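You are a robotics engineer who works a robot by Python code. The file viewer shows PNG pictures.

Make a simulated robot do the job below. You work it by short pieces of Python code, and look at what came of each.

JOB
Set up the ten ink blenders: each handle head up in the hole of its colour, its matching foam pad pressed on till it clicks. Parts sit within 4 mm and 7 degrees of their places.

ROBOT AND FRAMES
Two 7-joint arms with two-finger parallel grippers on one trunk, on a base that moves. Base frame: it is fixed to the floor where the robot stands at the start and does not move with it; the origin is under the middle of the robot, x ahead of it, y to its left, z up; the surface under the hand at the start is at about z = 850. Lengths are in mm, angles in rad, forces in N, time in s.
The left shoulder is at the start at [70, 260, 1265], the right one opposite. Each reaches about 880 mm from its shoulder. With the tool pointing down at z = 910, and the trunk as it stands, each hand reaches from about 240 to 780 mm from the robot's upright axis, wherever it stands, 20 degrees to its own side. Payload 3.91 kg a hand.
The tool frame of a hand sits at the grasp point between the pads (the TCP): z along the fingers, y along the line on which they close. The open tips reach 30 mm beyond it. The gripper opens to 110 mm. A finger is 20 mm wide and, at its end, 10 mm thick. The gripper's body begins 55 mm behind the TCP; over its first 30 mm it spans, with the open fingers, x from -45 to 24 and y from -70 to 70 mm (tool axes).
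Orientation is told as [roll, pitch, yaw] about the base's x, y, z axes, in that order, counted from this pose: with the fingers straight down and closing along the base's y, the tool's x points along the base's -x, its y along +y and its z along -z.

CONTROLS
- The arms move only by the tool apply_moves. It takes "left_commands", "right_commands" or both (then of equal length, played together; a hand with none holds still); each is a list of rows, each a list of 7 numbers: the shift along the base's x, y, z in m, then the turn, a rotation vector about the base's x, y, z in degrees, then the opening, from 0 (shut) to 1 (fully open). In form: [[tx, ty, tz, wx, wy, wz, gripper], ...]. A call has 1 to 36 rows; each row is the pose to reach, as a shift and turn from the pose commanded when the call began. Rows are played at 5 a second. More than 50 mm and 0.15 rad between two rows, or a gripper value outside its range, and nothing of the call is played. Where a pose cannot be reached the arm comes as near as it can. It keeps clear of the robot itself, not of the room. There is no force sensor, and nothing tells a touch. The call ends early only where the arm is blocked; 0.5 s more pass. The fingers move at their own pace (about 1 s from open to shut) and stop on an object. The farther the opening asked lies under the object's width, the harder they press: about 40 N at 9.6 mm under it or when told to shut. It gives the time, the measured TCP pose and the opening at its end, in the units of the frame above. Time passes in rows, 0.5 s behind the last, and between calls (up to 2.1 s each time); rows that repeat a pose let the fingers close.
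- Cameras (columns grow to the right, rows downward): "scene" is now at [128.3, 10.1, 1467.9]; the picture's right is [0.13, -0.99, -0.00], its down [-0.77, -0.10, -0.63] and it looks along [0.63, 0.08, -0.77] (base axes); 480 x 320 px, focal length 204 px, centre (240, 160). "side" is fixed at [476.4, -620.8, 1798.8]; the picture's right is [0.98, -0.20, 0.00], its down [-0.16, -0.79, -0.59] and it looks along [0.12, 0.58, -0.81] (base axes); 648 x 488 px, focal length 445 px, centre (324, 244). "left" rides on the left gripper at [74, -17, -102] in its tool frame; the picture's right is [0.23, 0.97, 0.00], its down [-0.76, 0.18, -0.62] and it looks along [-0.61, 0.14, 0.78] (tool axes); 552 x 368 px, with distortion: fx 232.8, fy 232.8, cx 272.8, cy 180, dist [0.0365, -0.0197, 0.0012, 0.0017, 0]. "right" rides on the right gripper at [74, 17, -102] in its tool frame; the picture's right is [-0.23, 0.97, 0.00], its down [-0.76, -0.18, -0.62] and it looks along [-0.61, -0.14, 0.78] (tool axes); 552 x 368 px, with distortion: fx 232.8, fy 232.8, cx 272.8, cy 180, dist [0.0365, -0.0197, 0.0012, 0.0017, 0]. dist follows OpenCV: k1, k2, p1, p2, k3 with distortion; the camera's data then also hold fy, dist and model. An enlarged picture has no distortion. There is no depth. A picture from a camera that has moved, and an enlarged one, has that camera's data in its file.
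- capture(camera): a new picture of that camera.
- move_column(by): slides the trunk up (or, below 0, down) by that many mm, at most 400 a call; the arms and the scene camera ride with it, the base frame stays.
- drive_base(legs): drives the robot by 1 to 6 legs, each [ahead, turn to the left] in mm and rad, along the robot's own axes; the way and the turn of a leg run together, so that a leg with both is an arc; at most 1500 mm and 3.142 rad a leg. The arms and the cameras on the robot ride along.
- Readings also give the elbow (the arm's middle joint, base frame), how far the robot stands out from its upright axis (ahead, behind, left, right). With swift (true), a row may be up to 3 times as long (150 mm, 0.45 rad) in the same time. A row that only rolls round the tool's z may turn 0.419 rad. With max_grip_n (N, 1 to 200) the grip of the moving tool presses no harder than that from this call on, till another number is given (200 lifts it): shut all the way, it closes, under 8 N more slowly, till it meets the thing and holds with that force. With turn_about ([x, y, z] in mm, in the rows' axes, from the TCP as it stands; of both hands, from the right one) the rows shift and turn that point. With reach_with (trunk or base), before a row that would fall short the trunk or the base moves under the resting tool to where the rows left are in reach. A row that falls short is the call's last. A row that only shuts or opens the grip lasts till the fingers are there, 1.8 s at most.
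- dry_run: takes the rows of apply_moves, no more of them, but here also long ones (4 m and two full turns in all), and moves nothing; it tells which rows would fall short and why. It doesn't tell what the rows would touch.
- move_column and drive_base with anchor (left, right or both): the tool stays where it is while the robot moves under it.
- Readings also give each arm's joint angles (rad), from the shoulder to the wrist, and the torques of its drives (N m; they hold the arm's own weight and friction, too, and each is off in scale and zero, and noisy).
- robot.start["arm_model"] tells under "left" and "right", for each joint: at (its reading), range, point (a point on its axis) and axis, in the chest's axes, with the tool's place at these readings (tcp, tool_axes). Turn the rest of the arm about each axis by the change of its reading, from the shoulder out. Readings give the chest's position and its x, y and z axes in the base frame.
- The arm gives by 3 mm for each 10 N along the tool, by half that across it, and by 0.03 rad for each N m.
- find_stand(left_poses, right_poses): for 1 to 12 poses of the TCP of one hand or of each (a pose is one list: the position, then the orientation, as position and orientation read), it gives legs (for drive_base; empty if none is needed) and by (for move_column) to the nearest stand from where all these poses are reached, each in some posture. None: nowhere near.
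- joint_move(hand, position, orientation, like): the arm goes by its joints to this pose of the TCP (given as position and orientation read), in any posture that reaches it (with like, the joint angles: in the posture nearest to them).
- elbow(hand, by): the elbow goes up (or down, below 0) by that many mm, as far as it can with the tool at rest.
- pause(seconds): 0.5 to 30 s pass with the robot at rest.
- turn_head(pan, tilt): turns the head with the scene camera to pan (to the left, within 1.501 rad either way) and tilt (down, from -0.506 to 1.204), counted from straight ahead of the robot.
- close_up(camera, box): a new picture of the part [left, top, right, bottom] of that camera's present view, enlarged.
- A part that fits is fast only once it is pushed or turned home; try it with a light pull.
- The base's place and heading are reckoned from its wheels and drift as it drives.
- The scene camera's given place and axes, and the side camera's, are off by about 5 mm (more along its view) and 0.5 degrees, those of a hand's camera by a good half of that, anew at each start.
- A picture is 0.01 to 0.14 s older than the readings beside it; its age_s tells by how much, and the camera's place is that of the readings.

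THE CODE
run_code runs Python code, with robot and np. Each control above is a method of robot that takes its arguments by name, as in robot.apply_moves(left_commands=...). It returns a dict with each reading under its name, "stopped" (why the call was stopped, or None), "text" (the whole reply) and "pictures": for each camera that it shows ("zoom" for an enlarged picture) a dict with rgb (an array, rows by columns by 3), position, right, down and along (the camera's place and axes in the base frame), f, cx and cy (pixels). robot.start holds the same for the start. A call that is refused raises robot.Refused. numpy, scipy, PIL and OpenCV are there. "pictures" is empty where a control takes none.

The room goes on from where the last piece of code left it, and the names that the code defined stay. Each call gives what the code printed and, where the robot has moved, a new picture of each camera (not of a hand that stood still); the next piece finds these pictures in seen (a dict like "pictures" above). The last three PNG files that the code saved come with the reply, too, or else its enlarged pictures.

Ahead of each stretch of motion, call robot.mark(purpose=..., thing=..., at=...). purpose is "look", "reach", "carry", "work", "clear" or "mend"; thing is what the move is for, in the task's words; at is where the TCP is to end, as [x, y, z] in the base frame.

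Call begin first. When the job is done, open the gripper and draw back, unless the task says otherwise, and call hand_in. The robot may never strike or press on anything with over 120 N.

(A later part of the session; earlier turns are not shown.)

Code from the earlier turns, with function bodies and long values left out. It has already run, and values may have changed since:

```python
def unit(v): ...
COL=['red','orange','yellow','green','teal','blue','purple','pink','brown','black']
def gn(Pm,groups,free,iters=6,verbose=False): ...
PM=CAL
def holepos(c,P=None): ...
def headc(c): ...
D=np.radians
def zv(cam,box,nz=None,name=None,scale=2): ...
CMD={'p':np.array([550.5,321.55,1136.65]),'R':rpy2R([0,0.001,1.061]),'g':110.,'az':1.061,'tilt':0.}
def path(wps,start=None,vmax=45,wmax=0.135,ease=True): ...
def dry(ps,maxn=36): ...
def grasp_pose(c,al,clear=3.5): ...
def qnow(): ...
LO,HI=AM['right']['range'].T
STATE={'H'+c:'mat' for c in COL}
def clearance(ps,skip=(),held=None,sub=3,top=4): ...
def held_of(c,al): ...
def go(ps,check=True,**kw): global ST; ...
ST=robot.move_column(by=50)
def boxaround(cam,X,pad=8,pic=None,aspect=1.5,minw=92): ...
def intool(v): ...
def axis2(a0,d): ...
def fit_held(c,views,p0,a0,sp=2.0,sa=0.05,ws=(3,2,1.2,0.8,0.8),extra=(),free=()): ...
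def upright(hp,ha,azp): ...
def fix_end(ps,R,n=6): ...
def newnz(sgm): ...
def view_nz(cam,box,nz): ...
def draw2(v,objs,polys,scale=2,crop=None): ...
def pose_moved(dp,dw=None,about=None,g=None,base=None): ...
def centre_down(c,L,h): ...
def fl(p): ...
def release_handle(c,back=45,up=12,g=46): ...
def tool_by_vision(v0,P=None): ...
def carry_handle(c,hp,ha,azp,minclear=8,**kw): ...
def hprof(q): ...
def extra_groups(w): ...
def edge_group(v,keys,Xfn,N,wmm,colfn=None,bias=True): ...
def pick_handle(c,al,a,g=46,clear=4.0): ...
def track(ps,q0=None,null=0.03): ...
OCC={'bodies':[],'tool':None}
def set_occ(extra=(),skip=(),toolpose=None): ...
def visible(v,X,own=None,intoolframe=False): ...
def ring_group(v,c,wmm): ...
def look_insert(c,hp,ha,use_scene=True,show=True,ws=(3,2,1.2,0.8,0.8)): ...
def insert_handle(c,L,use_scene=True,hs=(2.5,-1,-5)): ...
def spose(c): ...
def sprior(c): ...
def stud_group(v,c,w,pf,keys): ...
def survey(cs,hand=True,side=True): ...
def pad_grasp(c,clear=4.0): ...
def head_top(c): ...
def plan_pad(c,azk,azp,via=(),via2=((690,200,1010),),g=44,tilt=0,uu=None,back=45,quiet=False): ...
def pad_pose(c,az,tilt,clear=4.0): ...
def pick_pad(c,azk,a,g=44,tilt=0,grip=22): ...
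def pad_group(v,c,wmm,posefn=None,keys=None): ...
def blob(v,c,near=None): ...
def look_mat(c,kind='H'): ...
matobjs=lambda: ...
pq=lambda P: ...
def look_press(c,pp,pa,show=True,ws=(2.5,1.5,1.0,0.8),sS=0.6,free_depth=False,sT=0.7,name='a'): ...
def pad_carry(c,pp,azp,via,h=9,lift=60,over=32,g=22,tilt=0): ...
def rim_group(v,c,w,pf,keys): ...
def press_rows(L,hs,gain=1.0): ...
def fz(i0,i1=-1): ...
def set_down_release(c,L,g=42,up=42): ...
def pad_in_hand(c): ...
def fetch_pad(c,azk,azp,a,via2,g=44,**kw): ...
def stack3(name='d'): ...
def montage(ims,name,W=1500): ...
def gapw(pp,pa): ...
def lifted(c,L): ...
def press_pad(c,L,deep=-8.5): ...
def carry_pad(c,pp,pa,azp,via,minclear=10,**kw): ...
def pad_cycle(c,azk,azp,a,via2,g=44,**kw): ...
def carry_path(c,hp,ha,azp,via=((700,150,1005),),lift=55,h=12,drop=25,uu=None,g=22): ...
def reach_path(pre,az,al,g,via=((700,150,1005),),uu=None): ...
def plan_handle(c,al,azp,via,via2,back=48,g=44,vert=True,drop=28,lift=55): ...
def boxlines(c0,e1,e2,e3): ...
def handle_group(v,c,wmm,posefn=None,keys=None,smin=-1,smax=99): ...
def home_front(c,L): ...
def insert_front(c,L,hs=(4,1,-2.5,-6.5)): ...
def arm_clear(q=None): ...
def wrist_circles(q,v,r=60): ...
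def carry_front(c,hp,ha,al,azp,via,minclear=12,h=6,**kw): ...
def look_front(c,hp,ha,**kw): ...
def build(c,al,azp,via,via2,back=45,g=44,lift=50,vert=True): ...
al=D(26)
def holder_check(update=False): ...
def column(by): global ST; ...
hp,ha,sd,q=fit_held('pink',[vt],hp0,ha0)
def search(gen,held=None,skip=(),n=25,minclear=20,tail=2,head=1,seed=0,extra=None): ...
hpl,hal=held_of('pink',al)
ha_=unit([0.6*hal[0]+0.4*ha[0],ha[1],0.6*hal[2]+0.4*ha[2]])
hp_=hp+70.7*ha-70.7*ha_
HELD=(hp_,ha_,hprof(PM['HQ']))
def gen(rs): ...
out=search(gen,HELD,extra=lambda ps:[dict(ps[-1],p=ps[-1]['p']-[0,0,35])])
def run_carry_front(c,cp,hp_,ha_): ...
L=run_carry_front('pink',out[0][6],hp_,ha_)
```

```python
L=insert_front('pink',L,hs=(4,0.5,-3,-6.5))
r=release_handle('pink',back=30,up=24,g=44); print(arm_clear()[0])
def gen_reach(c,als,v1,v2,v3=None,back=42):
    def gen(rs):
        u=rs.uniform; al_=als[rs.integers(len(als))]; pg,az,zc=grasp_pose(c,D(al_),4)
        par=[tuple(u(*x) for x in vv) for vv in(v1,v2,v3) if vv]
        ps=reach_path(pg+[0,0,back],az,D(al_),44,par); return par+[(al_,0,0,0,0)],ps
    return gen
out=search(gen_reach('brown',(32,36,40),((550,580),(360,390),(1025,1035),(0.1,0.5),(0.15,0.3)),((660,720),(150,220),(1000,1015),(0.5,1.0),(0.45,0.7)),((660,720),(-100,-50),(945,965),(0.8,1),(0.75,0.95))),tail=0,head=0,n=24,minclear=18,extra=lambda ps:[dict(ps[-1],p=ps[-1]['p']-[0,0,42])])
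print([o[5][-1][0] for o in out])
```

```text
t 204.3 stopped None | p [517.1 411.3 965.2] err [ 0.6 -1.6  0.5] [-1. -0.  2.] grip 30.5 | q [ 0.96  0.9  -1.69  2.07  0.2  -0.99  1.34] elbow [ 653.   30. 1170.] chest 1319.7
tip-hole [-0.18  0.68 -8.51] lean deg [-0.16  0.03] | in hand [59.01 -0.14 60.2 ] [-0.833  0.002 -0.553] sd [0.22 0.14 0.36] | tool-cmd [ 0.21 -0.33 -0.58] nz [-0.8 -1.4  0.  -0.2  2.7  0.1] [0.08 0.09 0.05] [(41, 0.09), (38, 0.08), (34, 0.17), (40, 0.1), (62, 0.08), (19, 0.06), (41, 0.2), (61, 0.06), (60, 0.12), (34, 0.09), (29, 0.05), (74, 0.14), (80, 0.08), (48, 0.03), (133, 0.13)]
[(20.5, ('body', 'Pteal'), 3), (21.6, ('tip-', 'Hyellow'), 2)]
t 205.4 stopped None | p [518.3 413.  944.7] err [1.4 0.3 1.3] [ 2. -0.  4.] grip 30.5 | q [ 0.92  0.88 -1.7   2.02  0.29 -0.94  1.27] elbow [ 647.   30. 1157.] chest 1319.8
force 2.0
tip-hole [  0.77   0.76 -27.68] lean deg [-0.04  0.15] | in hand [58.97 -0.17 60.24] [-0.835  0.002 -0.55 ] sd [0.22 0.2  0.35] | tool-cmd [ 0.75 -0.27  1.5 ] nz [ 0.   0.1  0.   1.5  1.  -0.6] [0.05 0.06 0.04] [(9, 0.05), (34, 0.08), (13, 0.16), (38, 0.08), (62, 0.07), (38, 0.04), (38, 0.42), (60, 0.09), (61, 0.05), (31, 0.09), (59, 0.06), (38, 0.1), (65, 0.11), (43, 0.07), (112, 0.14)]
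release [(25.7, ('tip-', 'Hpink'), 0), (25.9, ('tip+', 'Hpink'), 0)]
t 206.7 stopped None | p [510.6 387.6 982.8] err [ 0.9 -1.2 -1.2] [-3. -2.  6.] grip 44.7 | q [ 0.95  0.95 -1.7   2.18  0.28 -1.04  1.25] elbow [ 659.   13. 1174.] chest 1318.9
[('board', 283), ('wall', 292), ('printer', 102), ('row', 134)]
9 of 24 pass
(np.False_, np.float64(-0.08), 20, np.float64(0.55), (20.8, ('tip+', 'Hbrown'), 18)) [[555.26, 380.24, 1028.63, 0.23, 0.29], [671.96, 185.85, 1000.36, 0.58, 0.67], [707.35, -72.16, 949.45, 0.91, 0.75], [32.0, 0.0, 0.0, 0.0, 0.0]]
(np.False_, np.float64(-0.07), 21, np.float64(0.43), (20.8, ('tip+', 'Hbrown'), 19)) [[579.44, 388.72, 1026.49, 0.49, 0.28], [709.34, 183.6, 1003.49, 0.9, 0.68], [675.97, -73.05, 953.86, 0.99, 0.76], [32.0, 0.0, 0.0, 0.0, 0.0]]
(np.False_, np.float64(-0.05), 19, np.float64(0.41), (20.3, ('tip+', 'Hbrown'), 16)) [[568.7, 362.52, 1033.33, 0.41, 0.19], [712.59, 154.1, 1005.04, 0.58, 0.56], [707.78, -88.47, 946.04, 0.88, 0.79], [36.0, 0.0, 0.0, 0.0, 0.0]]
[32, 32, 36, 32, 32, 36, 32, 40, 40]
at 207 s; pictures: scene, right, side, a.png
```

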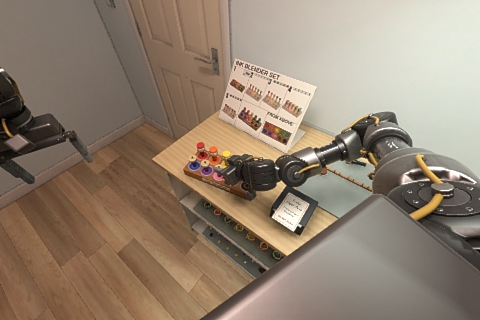

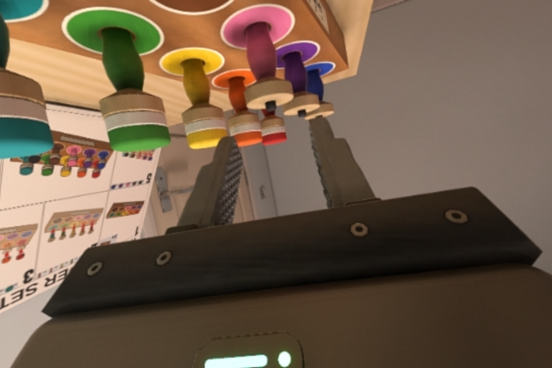

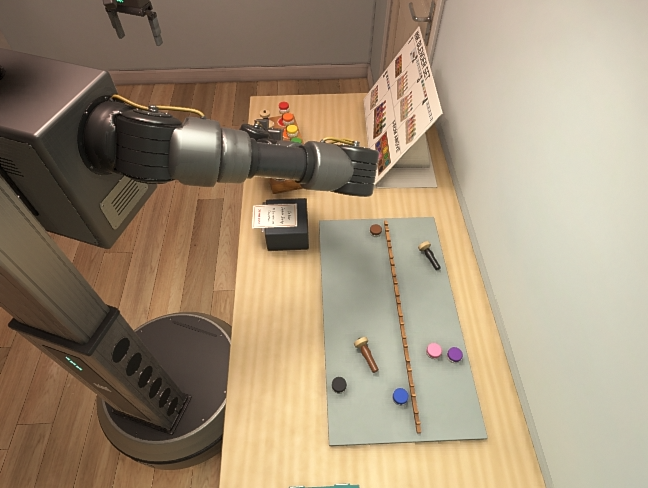

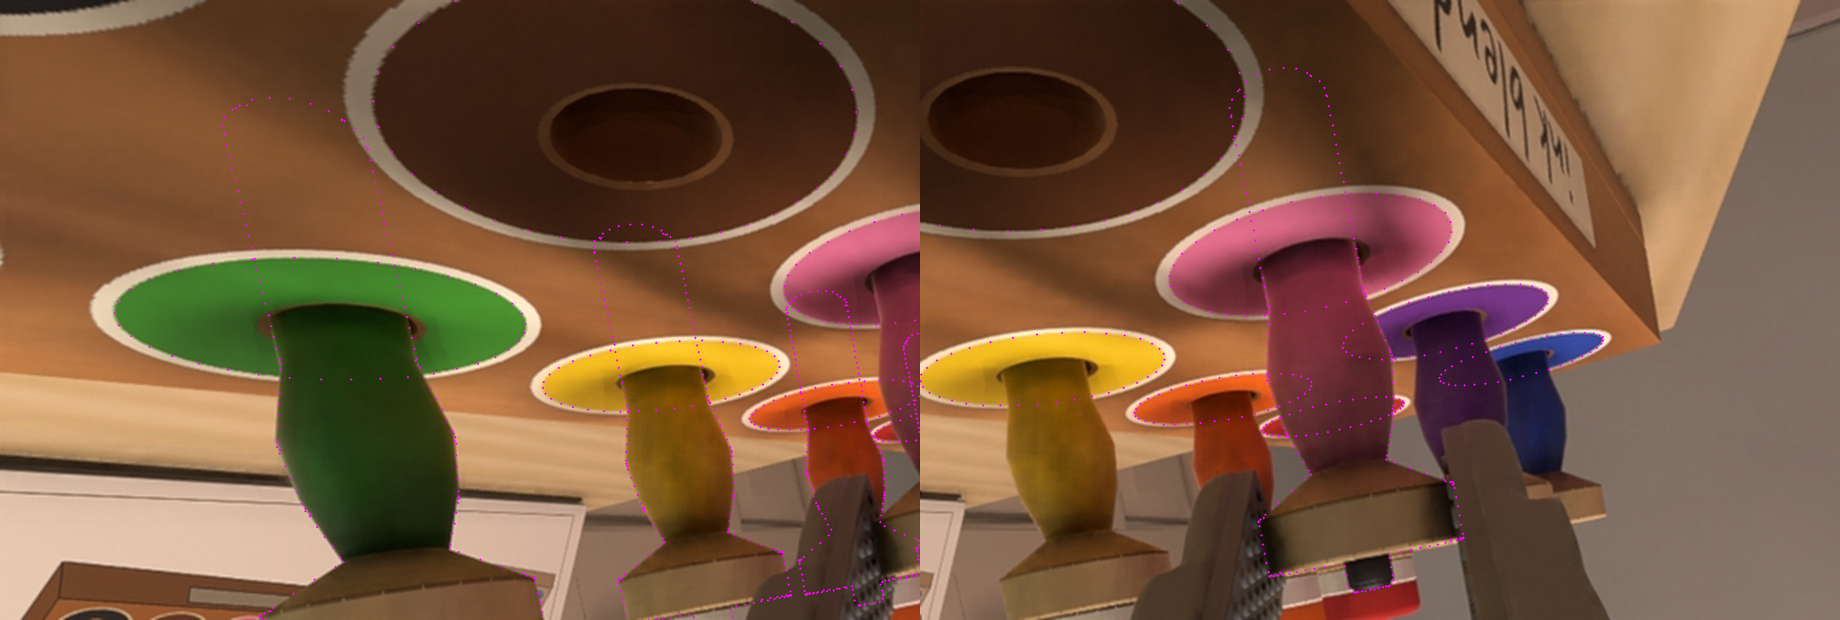

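```python
from PIL import Image
p=robot.capture(camera='side')['pictures']['side']; Image.fromarray(p['rgb']).save('side.png')
p=robot.capture(camera='scene')['pictures']['scene']; Image.fromarray(p['rgb']).save('scene.png')
```

```text
at 207 s; pictures: side.png, scene.png
```

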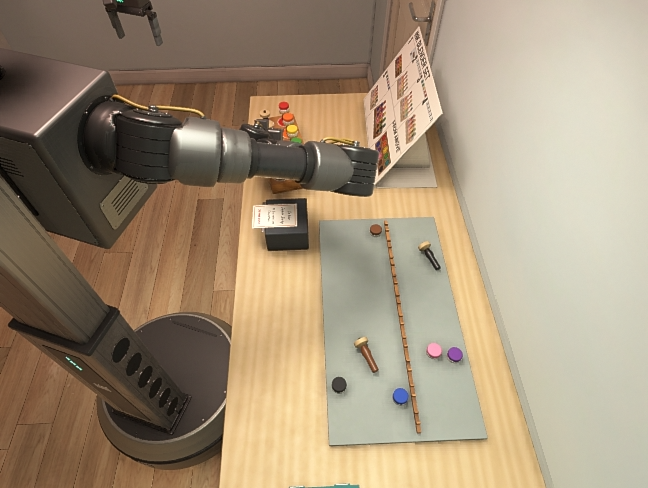

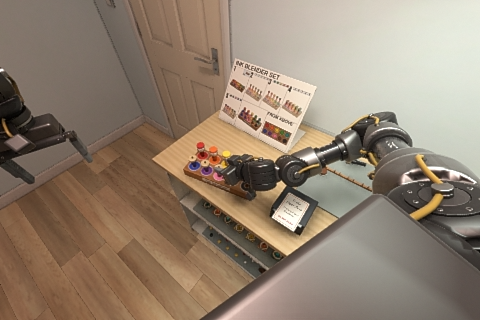

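```python
for c in ['brown','black']: print(c,PM['H'+c],headc(c))
for c in ['black','brown','pink','purple','blue']: print(c,PM['P'+c])
```

```text
brown [ 658.533 -295.953  866.341    1.821    0.119] [ 641.172 -227.93   874.709]
black [880.326 -67.544 866.106   1.799   0.125] [864.45    0.781 874.947]
black [ 573.755 -310.514]
brown [755.555  80.45 ]
pink [ 797.198 -274.588]
purple [ 839.186 -291.817]
blue [ 694.964 -357.884]
at 207 s; pictures: none, as the robot has not moved
```

```python
def side_check(pads=None):
    for c in COL:
        if STATE['P'+c]=='mat':
            top=np.r_[PM['P'+c],PM['PQ'][0]]; v=zv('side',boxaround('side',top[None],pad=10))
            B=PM['P'+c].copy(); set_occ()
            for w in (4,2.5,1.2,0.8):
                g=pad_group(v,c,w)
                if g: gn(PM,[g],['P'+c],3)
            r_=g[1](PM) if g else np.array([9.]); print('pad',c,(PM['P'+c]-B).round(2),len(r_),np.median(np.abs(r_)).round(2)); PM['P'+c][:]=B
        if STATE['H'+c]=='mat':
            v=zv('side',boxaround('side',np.array([headc(c),PM['H'+c][:3]]),pad=10)); set_occ(); g=handle_group(v,c,1.5)
            r_=g[1](PM) if g else np.array([9.]); print('handle',c,len(r_),np.median(np.abs(r_)).round(2))
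    OCC.update(bodies=[],tool=None)
side_check()
def sim_carry(c,al,azps,v1,v2,v3=None,n=30,seed=0,minclear=12,hpha=None,lifts=(45,55),drop=32):
    keep=dict(CMD)
    if hpha is None:
        pg,az,zc=grasp_pose(c,al,4); CMD.update(path([(pg,az,al,22,18)])[-1]); hp,ha=held_of(c,al)
    else: hp,ha=hpha
    def gen(rs):
        u=rs.uniform; azp=u(*azps); lift=u(*lifts); par=[tuple(u(*x) for x in vv) for vv in(v1,v2,v3) if vv]
        return par+[(azp,lift,0,0,0)],carry_path(c,hp,ha,D(azp),par,h=6,drop=drop,lift=lift)
    try:
        return search(gen,held=(hp,ha,hprof(PM['HQ'])),skip=['H'+c],n=n,minclear=minclear,tail=2,head=2,seed=seed,extra=(lambda ps:[dict(ps[-1],p=ps[-1]['p']-[0,0,35])]) if hpha else None)
    finally: CMD.update(keep)
```

```text
pad blue [-0.06 -0.08] 117 0.05
pad purple [-0.04 -0.1 ] 117 0.05
pad pink [-0.11 -0.01] 119 0.08
pad brown [ 0.02 -0.  ] 117 0.07
handle brown 164 0.09
pad black [ 0.04 -0.05] 117 0.05
handle black 163 0.09
at 207 s; pictures: 691_zoom.png, 692_zoom.png, 693_zoom.png
```

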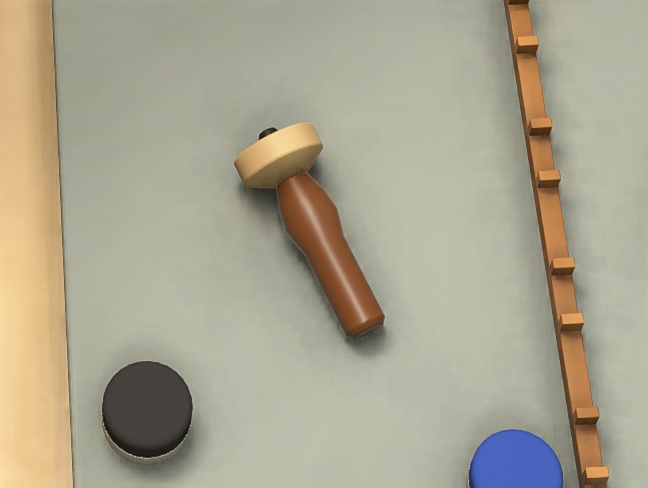

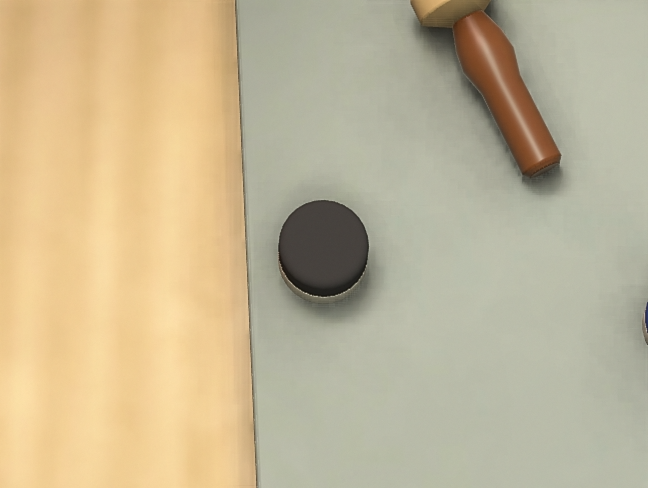

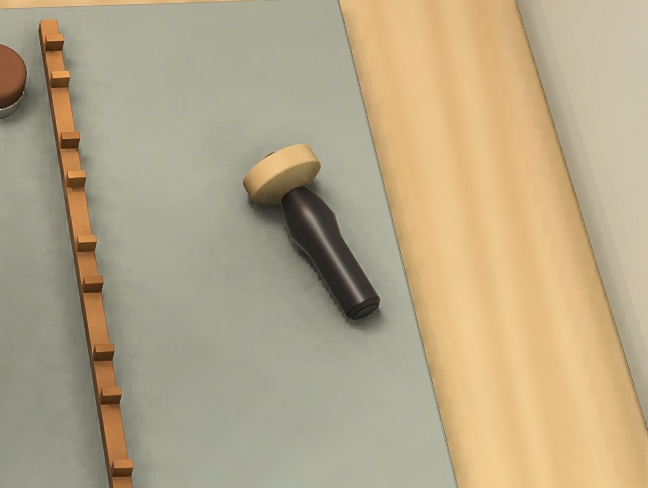

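```python
hp,ha=pick_handle('brown',D(36),out[2][6],g=44)
print(ST['right_grip_width'],qnow().round(2))
```

```text
t 211.0 stopped None | p [ 637.  -218.3  934.9] err [-0.9 -3.4 -0.3] [ 2.  3. -1.] grip 44.7 | q [ 1.06  1.7  -1.96  2.1  -1.38 -0.58  1.34] elbow [ 628. -226. 1322.] chest 1321.9
look brown edges 179 median 0.12 tool by vision - cmd [0.07 0.16 1.16] nz [-1.2  1.6 -1.6 -0.6 -0.1 -1.8]
t 212.7 stopped None | p [ 638.7 -216.7  892. ] err [ 0.9 -1.7 -0.6] [ 1.  3. -2.] grip 30.9 | q [ 0.99  1.6  -2.04  1.99 -1.21 -0.6   1.32] elbow [ 641. -198. 1299.] chest 1321.9
held [51.85  0.5  71.12] [-0.727 -0.008 -0.686] plan [51.9  0.  70.2] [-0.734  0.    -0.679] (177, 0.099) head [ 0.4 -0.1 22.6]
30.9 [ 0.99  1.6  -2.04  1.99 -1.21 -0.6   1.32]
at 213 s; pictures: scene, right, side, 696_zoom.png, 699_zoom.png
```

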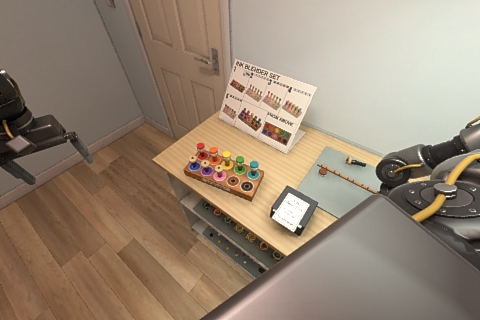

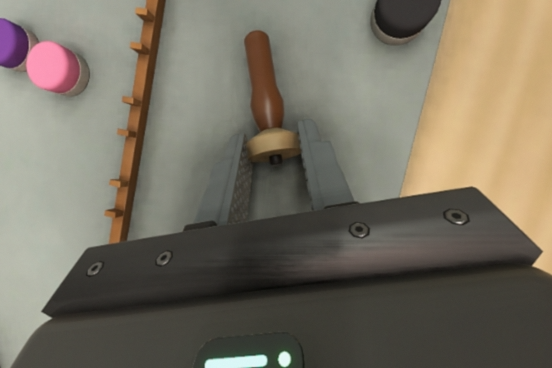

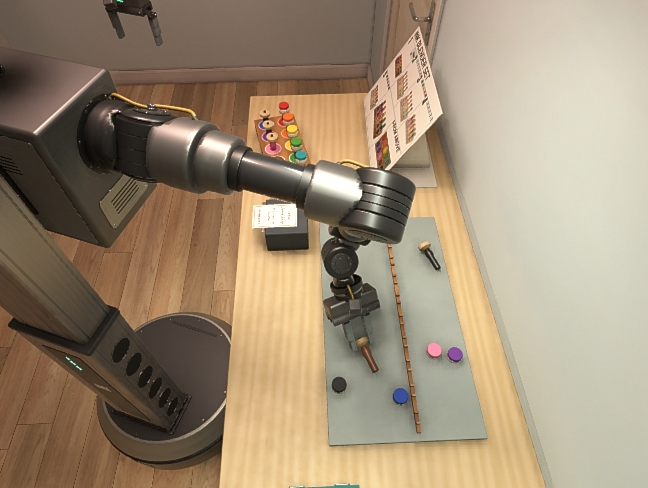

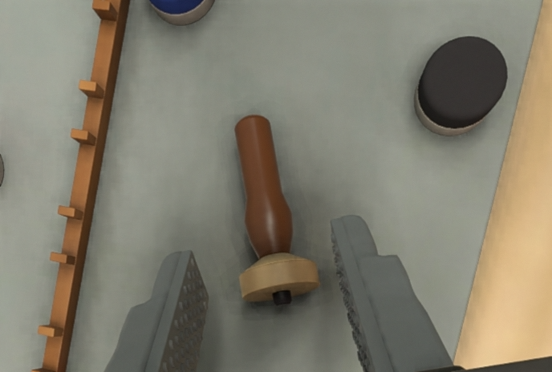

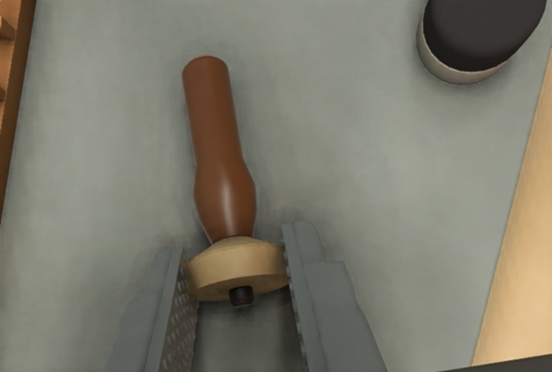

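```python
c='brown'; al=D(36); hpl,hal=held_of(c,al)
ha_=unit([0.6*hal[0]+0.4*ha[0],ha[1],0.6*hal[2]+0.4*ha[2]]); hp_=hp+70.7*ha-70.7*ha_
print(holepos('brown'),holepos('black'),CMD['az'],CMD['tilt'],upright(hp_,ha_,D(253))[1:])
outc=sim_carry(c,al,(250,256),((680,740),(-90,-40),(950,975),(.1,.35),(.1,.35)),((680,720),(120,190),(1000,1025),(.5,.75),(.35,.6)),((560,600),(340,380),(1040,1065),(.8,.95),(.7,.9)),n=40,hpha=(hp_,ha_),minclear=10)
```

```text
[526.414 370.736 890.14 ] [530.708 312.896 890.14 ] 1.8206883929360853 0.6283185307179586 (np.float64(1.2740903539558603), np.float64(-0.8200167028919493))
8 of 40 pass
(np.False_, np.float64(-0.03), 19, np.float64(0.32), (14.6, ('held', 'Pteal'), 11)) [[684.42, -66.19, 960.71, 0.21, 0.25], [684.91, 185.36, 1017.1, 0.71, 0.57], [583.33, 341.61, 1057.79, 0.89, 0.87], [250.56, 48.91, 0.0, 0.0, 0.0]]
(np.False_, np.float64(-0.02), 21, np.float64(0.27), (20.6, ('held', 'Pteal'), 12)) [[690.98, -41.85, 970.02, 0.22, 0.3], [704.11, 165.86, 1022.84, 0.52, 0.56], [575.27, 353.02, 1064.85, 0.92, 0.8], [252.93, 54.89, 0.0, 0.0, 0.0]]
(np.False_, np.float64(-0.01), 20, np.float64(0.28), (10.4, ('held', 'Pgreen'), 13)) [[683.51, -73.19, 953.76, 0.21, 0.3], [689.23, 123.64, 1010.11, 0.55, 0.37], [583.21, 351.95, 1056.8, 0.83, 0.89], [251.44, 53.76, 0.0, 0.0, 0.0]]
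at 213 s; pictures: scene, side
```

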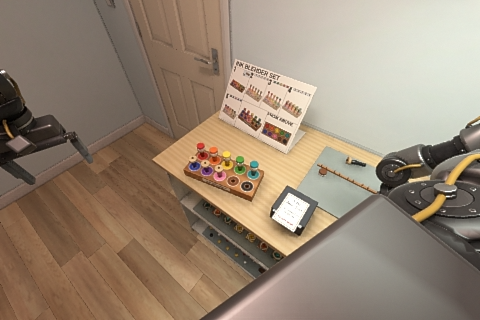

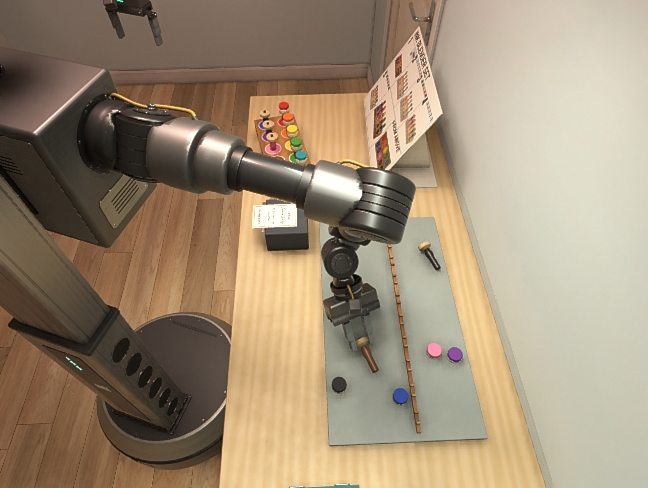

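```python
def show_margin(ps):
    Q,er=track(ps); mg=np.minimum(Q-LO,HI-Q)
    for x,q,m in zip(ps,Q,mg): print(x['p'].round(),round(np.degrees(x['az'])),round(np.degrees(x['tilt'])),q.round(2),m.argmin()+1,m.min().round(2))
show_margin(outc[1][6])
outc2=sim_carry(c,al,(249,254),((660,720),(-70,-10),(945,965),(.15,.35),(.2,.4)),((660,700),(150,210),(1000,1020),(.55,.8),(.45,.65)),((560,600),(320,360),(1055,1070),(.85,.97),(.8,.95)),n=50,hpha=(hp_,ha_),minclear=15,seed=1,lifts=(40,50))
```

```text
[ 638. -215.  914.] 104 36 [ 1.01  1.64 -1.99  2.05 -1.29 -0.6   1.34] 5 0.17
[ 640. -208.  953.] 104 35 [ 1.05  1.73 -1.87  2.14 -1.44 -0.55  1.36] 5 0.02
[ 655. -169.  959.] 103 29 [ 1.1   1.73 -1.77  2.12 -1.45 -0.44  1.31] 5 0.02
[ 669. -128.  962.] 101 23 [ 1.13  1.71 -1.7   2.08 -1.43 -0.34  1.28] 5 0.04
[682. -87. 965.] 99 17 [ 1.16  1.69 -1.64  2.04 -1.4  -0.26  1.27] 5 0.06
[691. -45. 969.] 98 11 [ 1.19  1.65 -1.59  2.01 -1.38 -0.2   1.29] 5 0.09
[695.  -3. 978.] 96 6 [ 1.22  1.61 -1.55  1.99 -1.37 -0.15  1.34] 5 0.09
[698.  38. 988.] 94 2 [ 1.25  1.56 -1.51  1.97 -1.37 -0.11  1.4 ] 5 0.1
[ 701.   79. 1000.] 92 -2 [ 1.29  1.51 -1.48  1.95 -1.36 -0.08  1.46] 5 0.1
[ 703.  121. 1011.] 90 -6 [ 1.32  1.45 -1.46  1.93 -1.35 -0.07  1.52] 5 0.11
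[ 704.  162. 1022.] 88 -10 [ 1.35  1.39 -1.44  1.9  -1.32 -0.07  1.58] 5 0.14
[ 697.  203. 1032.] 86 -14 [ 1.37  1.33 -1.43  1.9  -1.3  -0.09  1.67] 5 0.17
[ 681.  242. 1040.] 84 -16 [ 1.39  1.26 -1.42  1.92 -1.28 -0.13  1.8 ] 5 0.18
[ 659.  278. 1049.] 82 -19 [ 1.41  1.18 -1.43  1.95 -1.28 -0.18  1.93] 5 0.19
[ 633.  312. 1056.] 80 -22 [ 1.43  1.11 -1.43  1.99 -1.28 -0.25  2.07] 5 0.19
[ 603.  341. 1062.] 77 -26 [ 1.44  1.03 -1.44  2.05 -1.27 -0.34  2.23] 5 0.2
[ 568.  353. 1063.] 75 -32 [ 1.43  0.99 -1.47  2.17 -1.24 -0.51  2.4 ] 5 0.23
[ 544.  355. 1048.] 74 -39 [ 1.34  0.98 -1.49  2.27 -1.13 -0.74  2.42] 4 0.25
[ 523.  355. 1021.] 73 -46 [ 1.15  0.99 -1.48  2.3  -0.86 -0.99  2.21] 4 0.21
[521. 355. 995.] 73 -47 [ 1.01  1.   -1.45  2.25 -0.63 -1.02  1.95] 4 0.26
[521. 355. 983.] 73 -47 [ 0.96  1.   -1.44  2.23 -0.53 -1.02  1.85] 4 0.28
16 of 50 pass
(np.False_, -0.12, 20, np.float64(0.26), (17.3, ('held', 'Pgreen'), 13)) [[708.62, -49.49, 955.87, 0.19, 0.4], [669.73, 165.41, 1001.46, 0.61, 0.6], [587.92, 325.15, 1060.64, 0.9, 0.9], [253.34, 46.32, 0.0, 0.0, 0.0]]
(np.False_, -0.12, 20, np.float64(0.27), (17.2, ('held', 'Pteal'), 11)) [[704.02, -58.73, 952.85, 0.2, 0.37], [675.6, 208.48, 1012.51, 0.72, 0.55], [572.36, 335.82, 1069.11, 0.87, 0.95], [253.23, 41.24, 0.0, 0.0, 0.0]]
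(np.False_, np.float64(-0.12), 20, np.float64(0.31), (17.0, ('held', 'Pteal'), 11)) [[703.02, -50.79, 958.87, 0.26, 0.38], [689.33, 174.48, 1009.7, 0.67, 0.62], [565.52, 336.97, 1063.02, 0.9, 0.89], [250.85, 43.27, 0.0, 0.0, 0.0]]
at 213 s; pictures: scene, side
```

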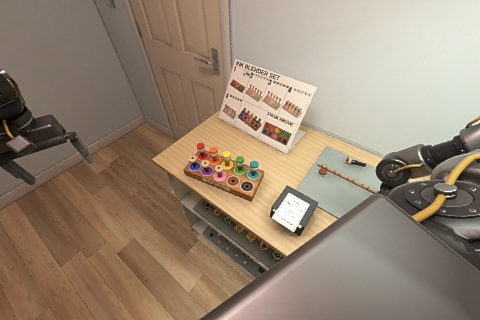

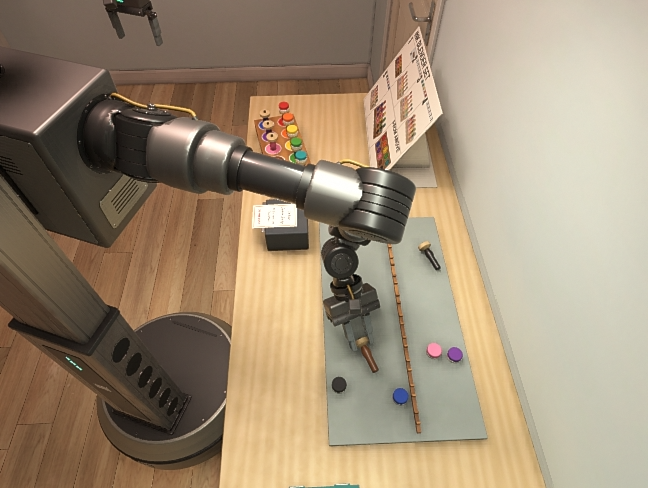

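```python
held=(hp_,ha_,hprof(PM['HQ']))
best=None
for o in outc2[:6]:
    cl=clearance(o[6][2:-2],skip=['Hbrown'],held=held,top=2); print(o[1],o[2],cl)
    if best is None or cl[0][0]>best[0]: best=(cl[0][0],o)
cp=best[1][6]; print(clearance(cp[:3],skip=['Hbrown'],held=held,top=4)); print(clearance([cp[-1],dict(cp[-1],p=cp[-1]['p']-[0,0,35])],skip=['Hbrown'],top=4))
assert best[0]>12
L=run_carry_front(c,cp,hp_,ha_)
```

```text
-0.12 20 [(12.9, ('held', 'Pteal'), 13), (17.3, ('held', 'Pgreen'), 14)]
-0.12 20 [(17.2, ('held', 'Pteal'), 12), (20.3, ('tip+', 'mat'), 0)]
-0.12 20 [(13.6, ('held', 'Pteal'), 13), (21.6, ('tip+', 'mat'), 0)]
-0.11 20 [(17.9, ('held', 'Pteal'), 13), (19.4, ('tip+', 'mat'), 0)]
-0.11 20 [(17.8, ('held', 'Pteal'), 12), (20.3, ('tip+', 'mat'), 0)]
-0.1 20 [(18.3, ('held', 'Pgreen'), 14), (20.4, ('held', 'Pteal'), 13)]
[(10.8, ('tip+', 'mat'), 0), (10.8, ('tip-', 'mat'), 0), (29.2, ('fing+', 'mat'), 0), (29.2, ('fing-', 'mat'), 0)]
[(0.0, ('tip+', 'printer'), 0), (0.0, ('tip-', 'printer'), 0), (10.9, ('fing+', 'label'), 0), (17.3, ('fing-', 'printer'), 0)]
t 217.2 stopped None | p [520.5 355.7 983.2] err [-0.1  0.1  0.6] [-2.  0.  2.] grip 30.9 | q [ 0.9   0.97 -1.32  2.24 -0.69 -1.08  1.97] elbow [ 659.    4. 1179.] chest 1322.2
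arm now [('board', 287), ('wall', 289), ('printer', 129), ('row', 152)] when home [('board', 287), ('wall', 299), ('printer', 92), ('row', 125)]
tip-hole [ 0.3  -0.8   7.57] lean deg [-0.06  0.08] | in hand [52.3   0.46 70.42] [-0.73  -0.006 -0.684] sd [0.16 0.11 0.29] | tool-cmd [ 0.51 -0.18  1.47] nz [ 0.1 -0.1 -0.6  0.  -1.3  1.2] [0.12 0.14 0.07] [(10, 0.02), (34, 0.04), (51, 0.05), (19, 0.04), (46, 0.06), (62, 0.06), (34, 0.07), (60, 0.02), (48, 0.05), (29, 0.04), (47, 0.08), (71, 0.07), (43, 0.04), (162, 0.09)]
at 217 s; pictures: scene, right, side, a.png
```

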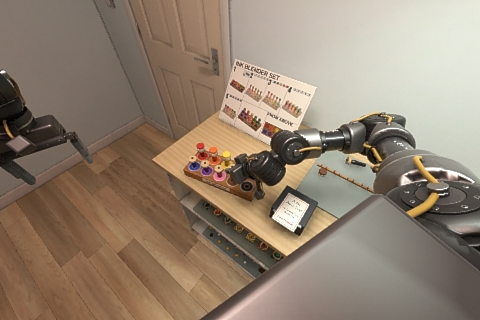

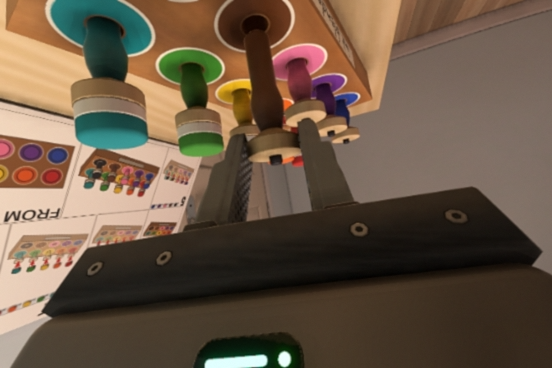

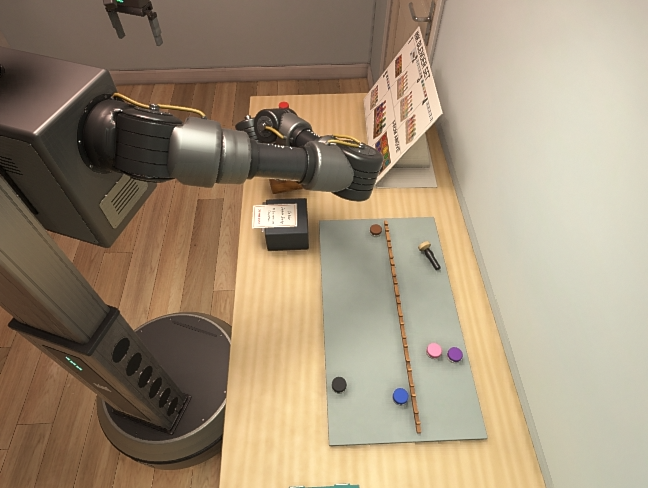

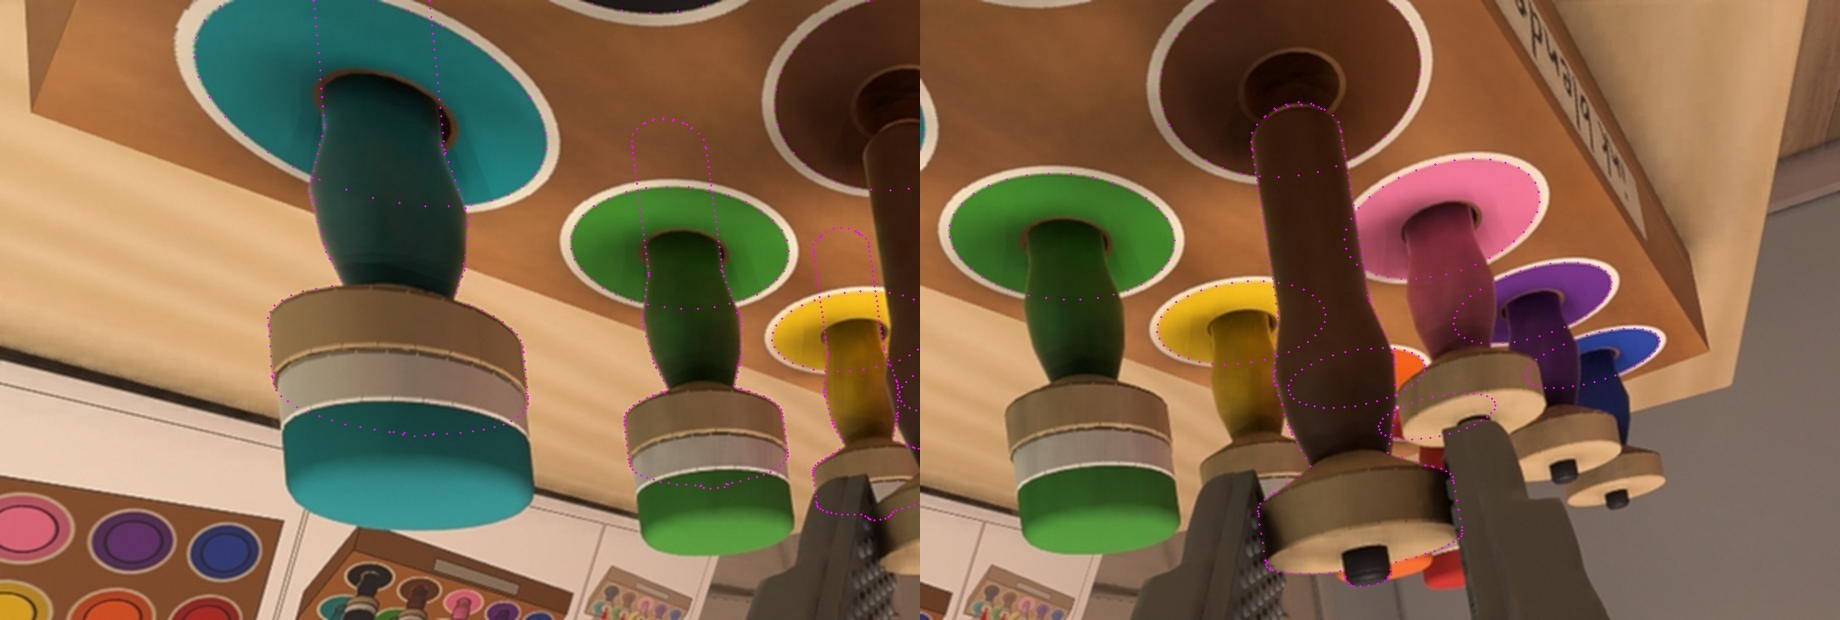

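```python
print(clearance([dict(CMD,p=CMD['p']-[0,0,37])],skip=['Hbrown'],top=4))
L=insert_front(c,L,hs=(4,0.5,-3,-6.5))
```

```text
[(21.4, ('tip-', 'Hgreen'), 0), (21.8, ('tip-', 'Pgreen'), 0), (23.9, ('tip+', 'Hpink'), 0), (25.0, ('fing-', 'Pgreen'), 0)]
t 218.5 stopped None | p [522.8 356.2 967.3] err [ 2.2 -0.5 -1.2] [-4.  4.  3.] grip 30.9 | q [ 0.83  0.97 -1.32  2.2  -0.52 -1.08  1.81] elbow [ 656.   -6. 1168.] chest 1320.7
tip-hole [ 0.82  0.76 -8.  ] lean deg [-0.04 -0.09] | in hand [52.25  0.43 70.44] [-0.729 -0.006 -0.685] sd [0.24 0.14 0.34] | tool-cmd [ 1.16  0.02 -0.07] nz [ 0.3 -0.5 -0.9 -2.4 -0.5 -0.4] [0.1  0.11 0.06] [(20, 0.04), (53, 0.06), (14, 0.04), (43, 0.06), (62, 0.07), (22, 0.06), (35, 0.12), (60, 0.04), (59, 0.07), (32, 0.09), (29, 0.04), (32, 0.08), (70, 0.06), (54, 0.05), (134, 0.1)]
[(21.7, ('tip-', 'Hgreen'), 2), (22.0, ('tip-', 'Pgreen'), 0)]
t 219.5 stopped None | p [521.4 356.5 947.7] err [ 1.1 -0.2  1. ] [ 2. -2.  1.] grip 30.9 | q [ 0.74  0.97 -1.32  2.16 -0.3  -1.06  1.6 ] elbow [ 648.  -17. 1150.] chest 1322.0
force 4.4
tip-hole [  0.86   0.69 -28.01] lean deg [-0.22 -0.3 ] | in hand [52.29  0.4  70.38] [-0.727 -0.005 -0.686] sd [0.25 0.2  0.34] | tool-cmd [ 1.34 -0.09  1.65] nz [ 0.1 -0.2  0.3  1.   0.7  0.3] [0.08 0.11 0.07] [(29, 0.03), (36, 0.09), (60, 0.1), (34, 0.04), (30, 0.27), (61, 0.07), (60, 0.07), (30, 0.09), (51, 0.04), (11, 0.19), (52, 0.06), (50, 0.07), (105, 0.09)]
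at 219 s; pictures: scene, right, side, a.png
```

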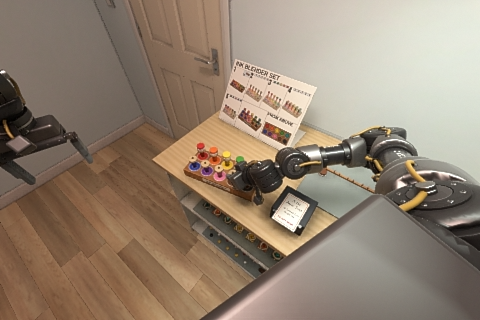

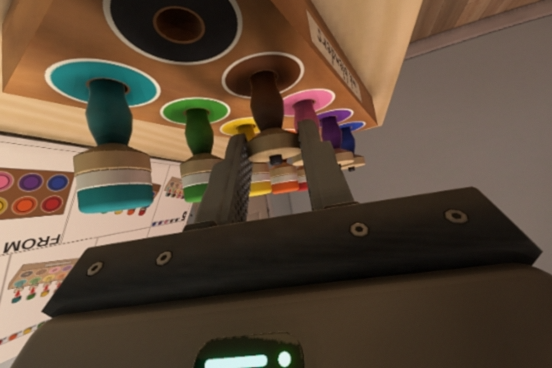

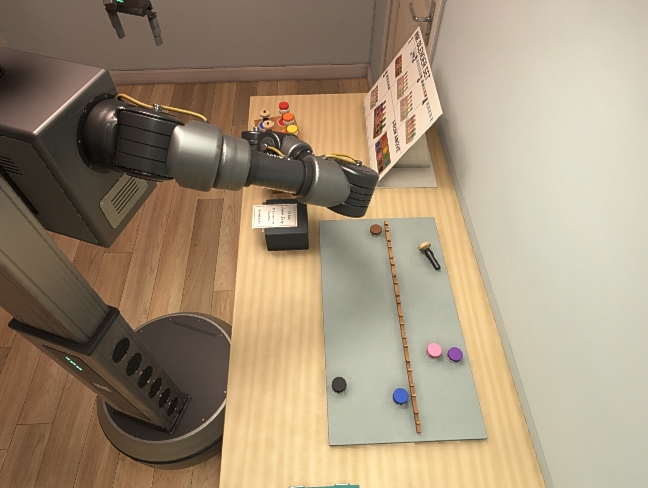

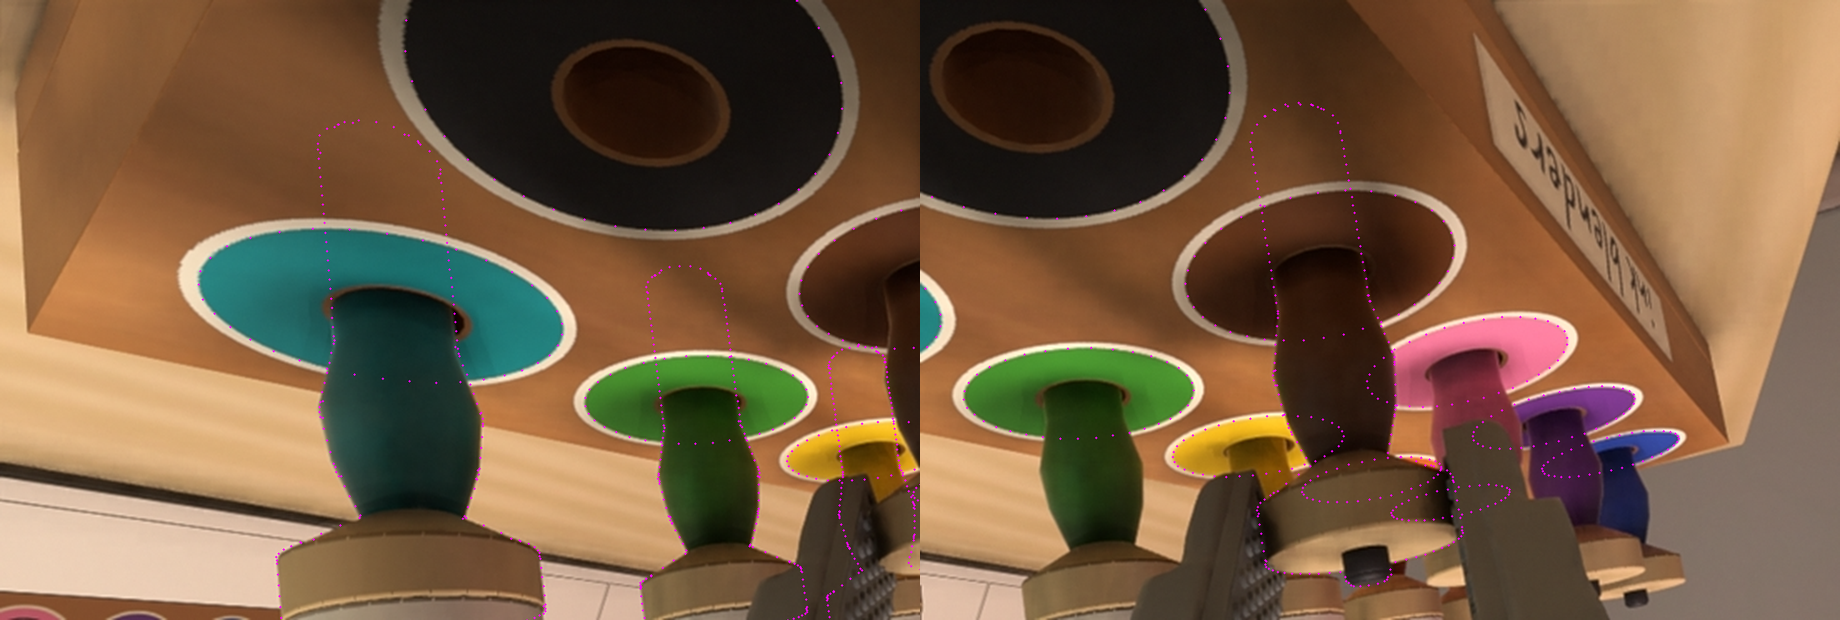

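```python
release_handle('brown',back=30,up=24,g=44)
out=search(gen_reach('black',[42,43,44],((560,610),(310,350),(1015,1040),(.15,.5),(.15,.3)),((690,780),(150,220),(985,1010),(.55,.9),(.5,.75))),n=40,minclear=15)
```

```text
release [(29.1, ('tip-', 'Hbrown'), 0), (29.8, ('tip+', 'Hbrown'), 0)]
t 221.3 stopped None | p [513.7 337.2 991.1] err [ 1.1  1.  -0.1] [-1.  1.  4.] grip 44.3 | q [ 0.9   1.   -1.32  2.31 -0.75 -1.11  2.05] elbow [ 663.   -6. 1184.] chest 1321.9
40 of 40 pass
(np.False_, np.float64(-0.01), 14, np.float64(0.28), (47.1, ('tip+', 'rail'), 9)) [[606.46, 312.64, 1036.03, 0.17, 0.2], [728.73, 217.62, 999.06, 0.64, 0.56], [43.0, 0.0, 0.0, 0.0, 0.0]]
(np.False_, np.float64(-0.01), 14, np.float64(0.28), (40.6, ('tip+', 'Pteal'), 1)) [[608.78, 314.3, 1026.3, 0.29, 0.18], [757.39, 195.06, 1003.14, 0.58, 0.59], [44.0, 0.0, 0.0, 0.0, 0.0]]
(np.False_, np.float64(-0.01), 15, np.float64(0.22), (35.6, ('tip+', 'Pteal'), 2)) [[571.29, 314.98, 1022.21, 0.36, 0.23], [762.87, 189.23, 992.21, 0.69, 0.7], [42.0, 0.0, 0.0, 0.0, 0.0]]
at 221 s; pictures: scene, right, side
```

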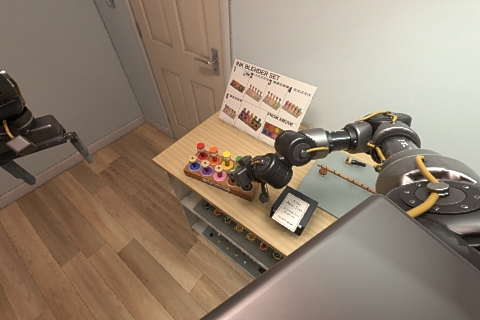

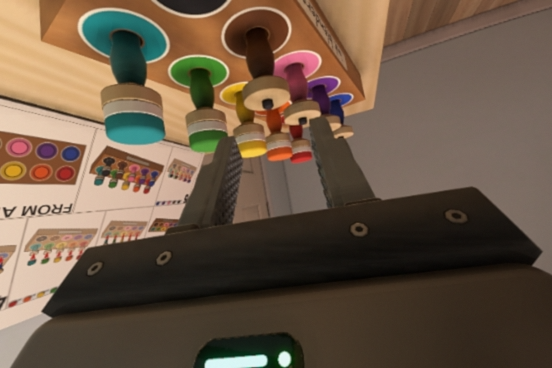

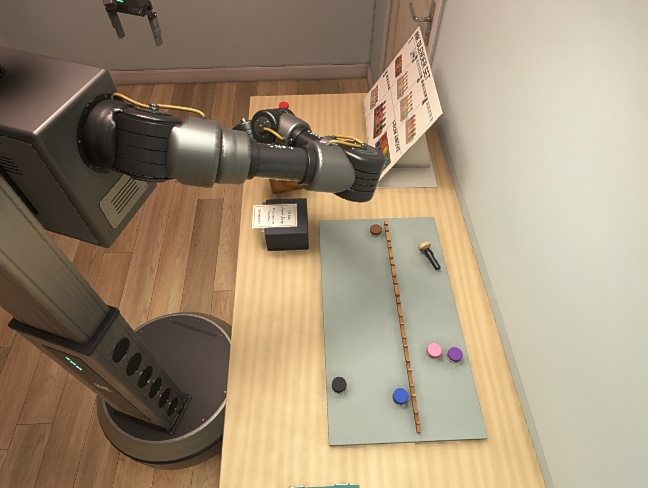

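```python
a=out[0][6]; show_margin(a)
Q,er=track(a)
for q in Q[-5:]: print(arm_clear(q)[0])
for al_ in (40,42,44,46):
    pg,az,zc=grasp_pose('black',D(al_),4); b=path([(pg,az,D(al_),44,18)],a[-1]); 
    hp,ha=held_of('black',D(al_))
    for azp in (246,252,258,264):
        R,azi,ti=upright(hp,ha,D(azp)); pi_=holepos('black')+[0,0,-29]-R@hp
        P_=dict(p=pi_,R=R,g=44.,az=azi,tilt=ti)
        print(al_,azp,round(zc,1),clearance([P_],skip=['Hblack'],sub=0,top=3))
```

```text
[ 531.  333. 1003.] 71 -44 [ 1.02  1.02 -1.35  2.3  -0.94 -0.98  2.23] 4 0.21
[ 569.  325. 1025.] 73 -37 [ 1.17  1.08 -1.35  2.24 -1.1  -0.7   2.27] 4 0.27
[ 604.  314. 1036.] 75 -29 [ 1.26  1.12 -1.34  2.13 -1.18 -0.47  2.19] 5 0.28
[ 634.  299. 1034.] 78 -22 [ 1.3   1.14 -1.35  2.01 -1.25 -0.3   2.05] 5 0.22
[ 661.  281. 1027.] 82 -15 [ 1.35  1.13 -1.39  1.88 -1.32 -0.19  1.9 ] 5 0.14
[ 686.  260. 1017.] 85 -9 [ 1.38  1.12 -1.44  1.74 -1.4  -0.11  1.75] 5 0.07
[ 710.  237. 1007.] 89 -2 [ 1.44  1.1  -1.54  1.62 -1.45 -0.07  1.6 ] 5 0.01
[735. 211. 997.] 92 5 [ 1.55  1.06 -1.76  1.49 -1.45 -0.    1.47] 5 0.01
[761. 181. 986.] 94 13 [ 1.61  1.02 -1.95  1.37 -1.45  0.04  1.34] 5 0.01
[786. 147. 975.] 97 20 [ 1.62  0.97 -2.09  1.26 -1.45  0.06  1.22] 5 0.01
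[809. 110. 963.] 99 27 [ 1.59  0.94 -2.18  1.14 -1.46  0.05  1.11] 5 0.01
[831.  73. 951.] 101 33 [ 1.55  0.91 -2.26  1.03 -1.44  0.04  1.01] 5 0.02
[851.  35. 940.] 102 40 [ 1.48  0.88 -2.33  0.91 -1.42  0.03  0.93] 5 0.05
[861.  16. 934.] 103 43 [ 1.43  0.87 -2.37  0.85 -1.4   0.03  0.89] 5 0.07
[('board', 99), ('wall', 202), ('printer', 238), ('row', 222)]
[('board', 76), ('wall', 183), ('printer', 234), ('row', 225)]
[('board', 58), ('wall', 165), ('printer', 230), ('row', 230)]
[('board', 50), ('wall', 148), ('printer', 228), ('row', 237)]
[('board', 47), ('wall', 140), ('printer', 228), ('row', 238)]
40 246 22.8 []
40 252 22.8 []
40 258 22.8 []
40 264 22.8 []
42 246 23.0 []
42 252 23.0 []
42 258 23.0 []
42 264 23.0 []
44 246 23.1 []
44 252 23.1 []
44 258 23.1 []
44 264 23.1 []
46 246 23.2 []
46 252 23.2 []
46 258 23.2 []
46 264 23.2 []
at 221 s; pictures: none, as the robot has not moved
```

```python
for al_ in (38,40,42,44):
    hp,ha=held_of('black',D(al_))
    for azp in (246,252,258,264):
        R,azi,ti=upright(hp,ha,D(azp)); pi_=holepos('black')+[0,0,-29]-R@hp
        P_=dict(p=pi_,R=R,g=44.,az=azi,tilt=ti)
        print(al_,azp,clearance([P_,P_],skip=['Hblack'],sub=0,top=3))
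```

```text
38 246 [(11.6, ('tip-', 'Hteal'), 0), (12.3, ('cam', 'label'), 0), (19.8, ('fing-', 'Pteal'), 0)]
38 252 [(11.2, ('tip-', 'Hteal'), 0), (12.3, ('cam', 'label'), 0), (16.2, ('fing-', 'Pteal'), 0)]
38 258 [(11.4, ('tip-', 'Hteal'), 0), (12.3, ('cam', 'label'), 0), (12.7, ('fing-', 'Pteal'), 0)]
38 264 [(10.0, ('fing-', 'Pteal'), 0), (12.3, ('cam', 'label'), 0), (12.6, ('tip-', 'Hteal'), 0)]
40 246 [(11.7, ('tip-', 'Hteal'), 0), (17.6, ('cam', 'label'), 0), (19.2, ('fing-', 'Pteal'), 0)]
40 252 [(11.3, ('tip-', 'Hteal'), 0), (15.7, ('fing-', 'Pteal'), 0), (17.6, ('cam', 'label'), 0)]
40 258 [(11.5, ('tip-', 'Hteal'), 0), (12.2, ('fing-', 'Pteal'), 0), (17.6, ('cam', 'label'), 0)]
40 264 [(9.7, ('fing-', 'Pteal'), 0), (12.6, ('tip-', 'Hteal'), 0), (17.6, ('cam', 'label'), 0)]
42 246 [(11.7, ('tip-', 'Hteal'), 0), (18.6, ('fing-', 'Pteal'), 0), (22.2, ('tip+', 'Hbrown'), 0)]
42 252 [(11.3, ('tip-', 'Hteal'), 0), (15.1, ('fing-', 'Pteal'), 0), (23.0, ('cam', 'label'), 0)]
42 258 [(11.5, ('tip-', 'Hteal'), 0), (11.8, ('fing-', 'Pteal'), 0), (23.0, ('cam', 'label'), 0)]
42 264 [(9.5, ('fing-', 'Pteal'), 0), (12.6, ('tip-', 'Hteal'), 0), (23.0, ('cam', 'label'), 0)]
44 246 [(11.7, ('tip-', 'Hteal'), 0), (18.0, ('fing-', 'Pteal'), 0), (22.2, ('tip+', 'Hbrown'), 0)]
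44 252 [(11.3, ('tip-', 'Hteal'), 0), (14.5, ('fing-', 'Pteal'), 0), (24.7, ('tip+', 'Hbrown'), 0)]
44 258 [(11.3, ('fing-', 'Pteal'), 0), (11.5, ('tip-', 'Hteal'), 0), (27.1, ('tip+', 'Hbrown'), 0)]
44 264 [(9.3, ('fing-', 'Pteal'), 0), (12.6, ('tip-', 'Hteal'), 0), (28.3, ('cam', 'label'), 0)]
at 221 s; pictures: none, as the robot has not moved
```

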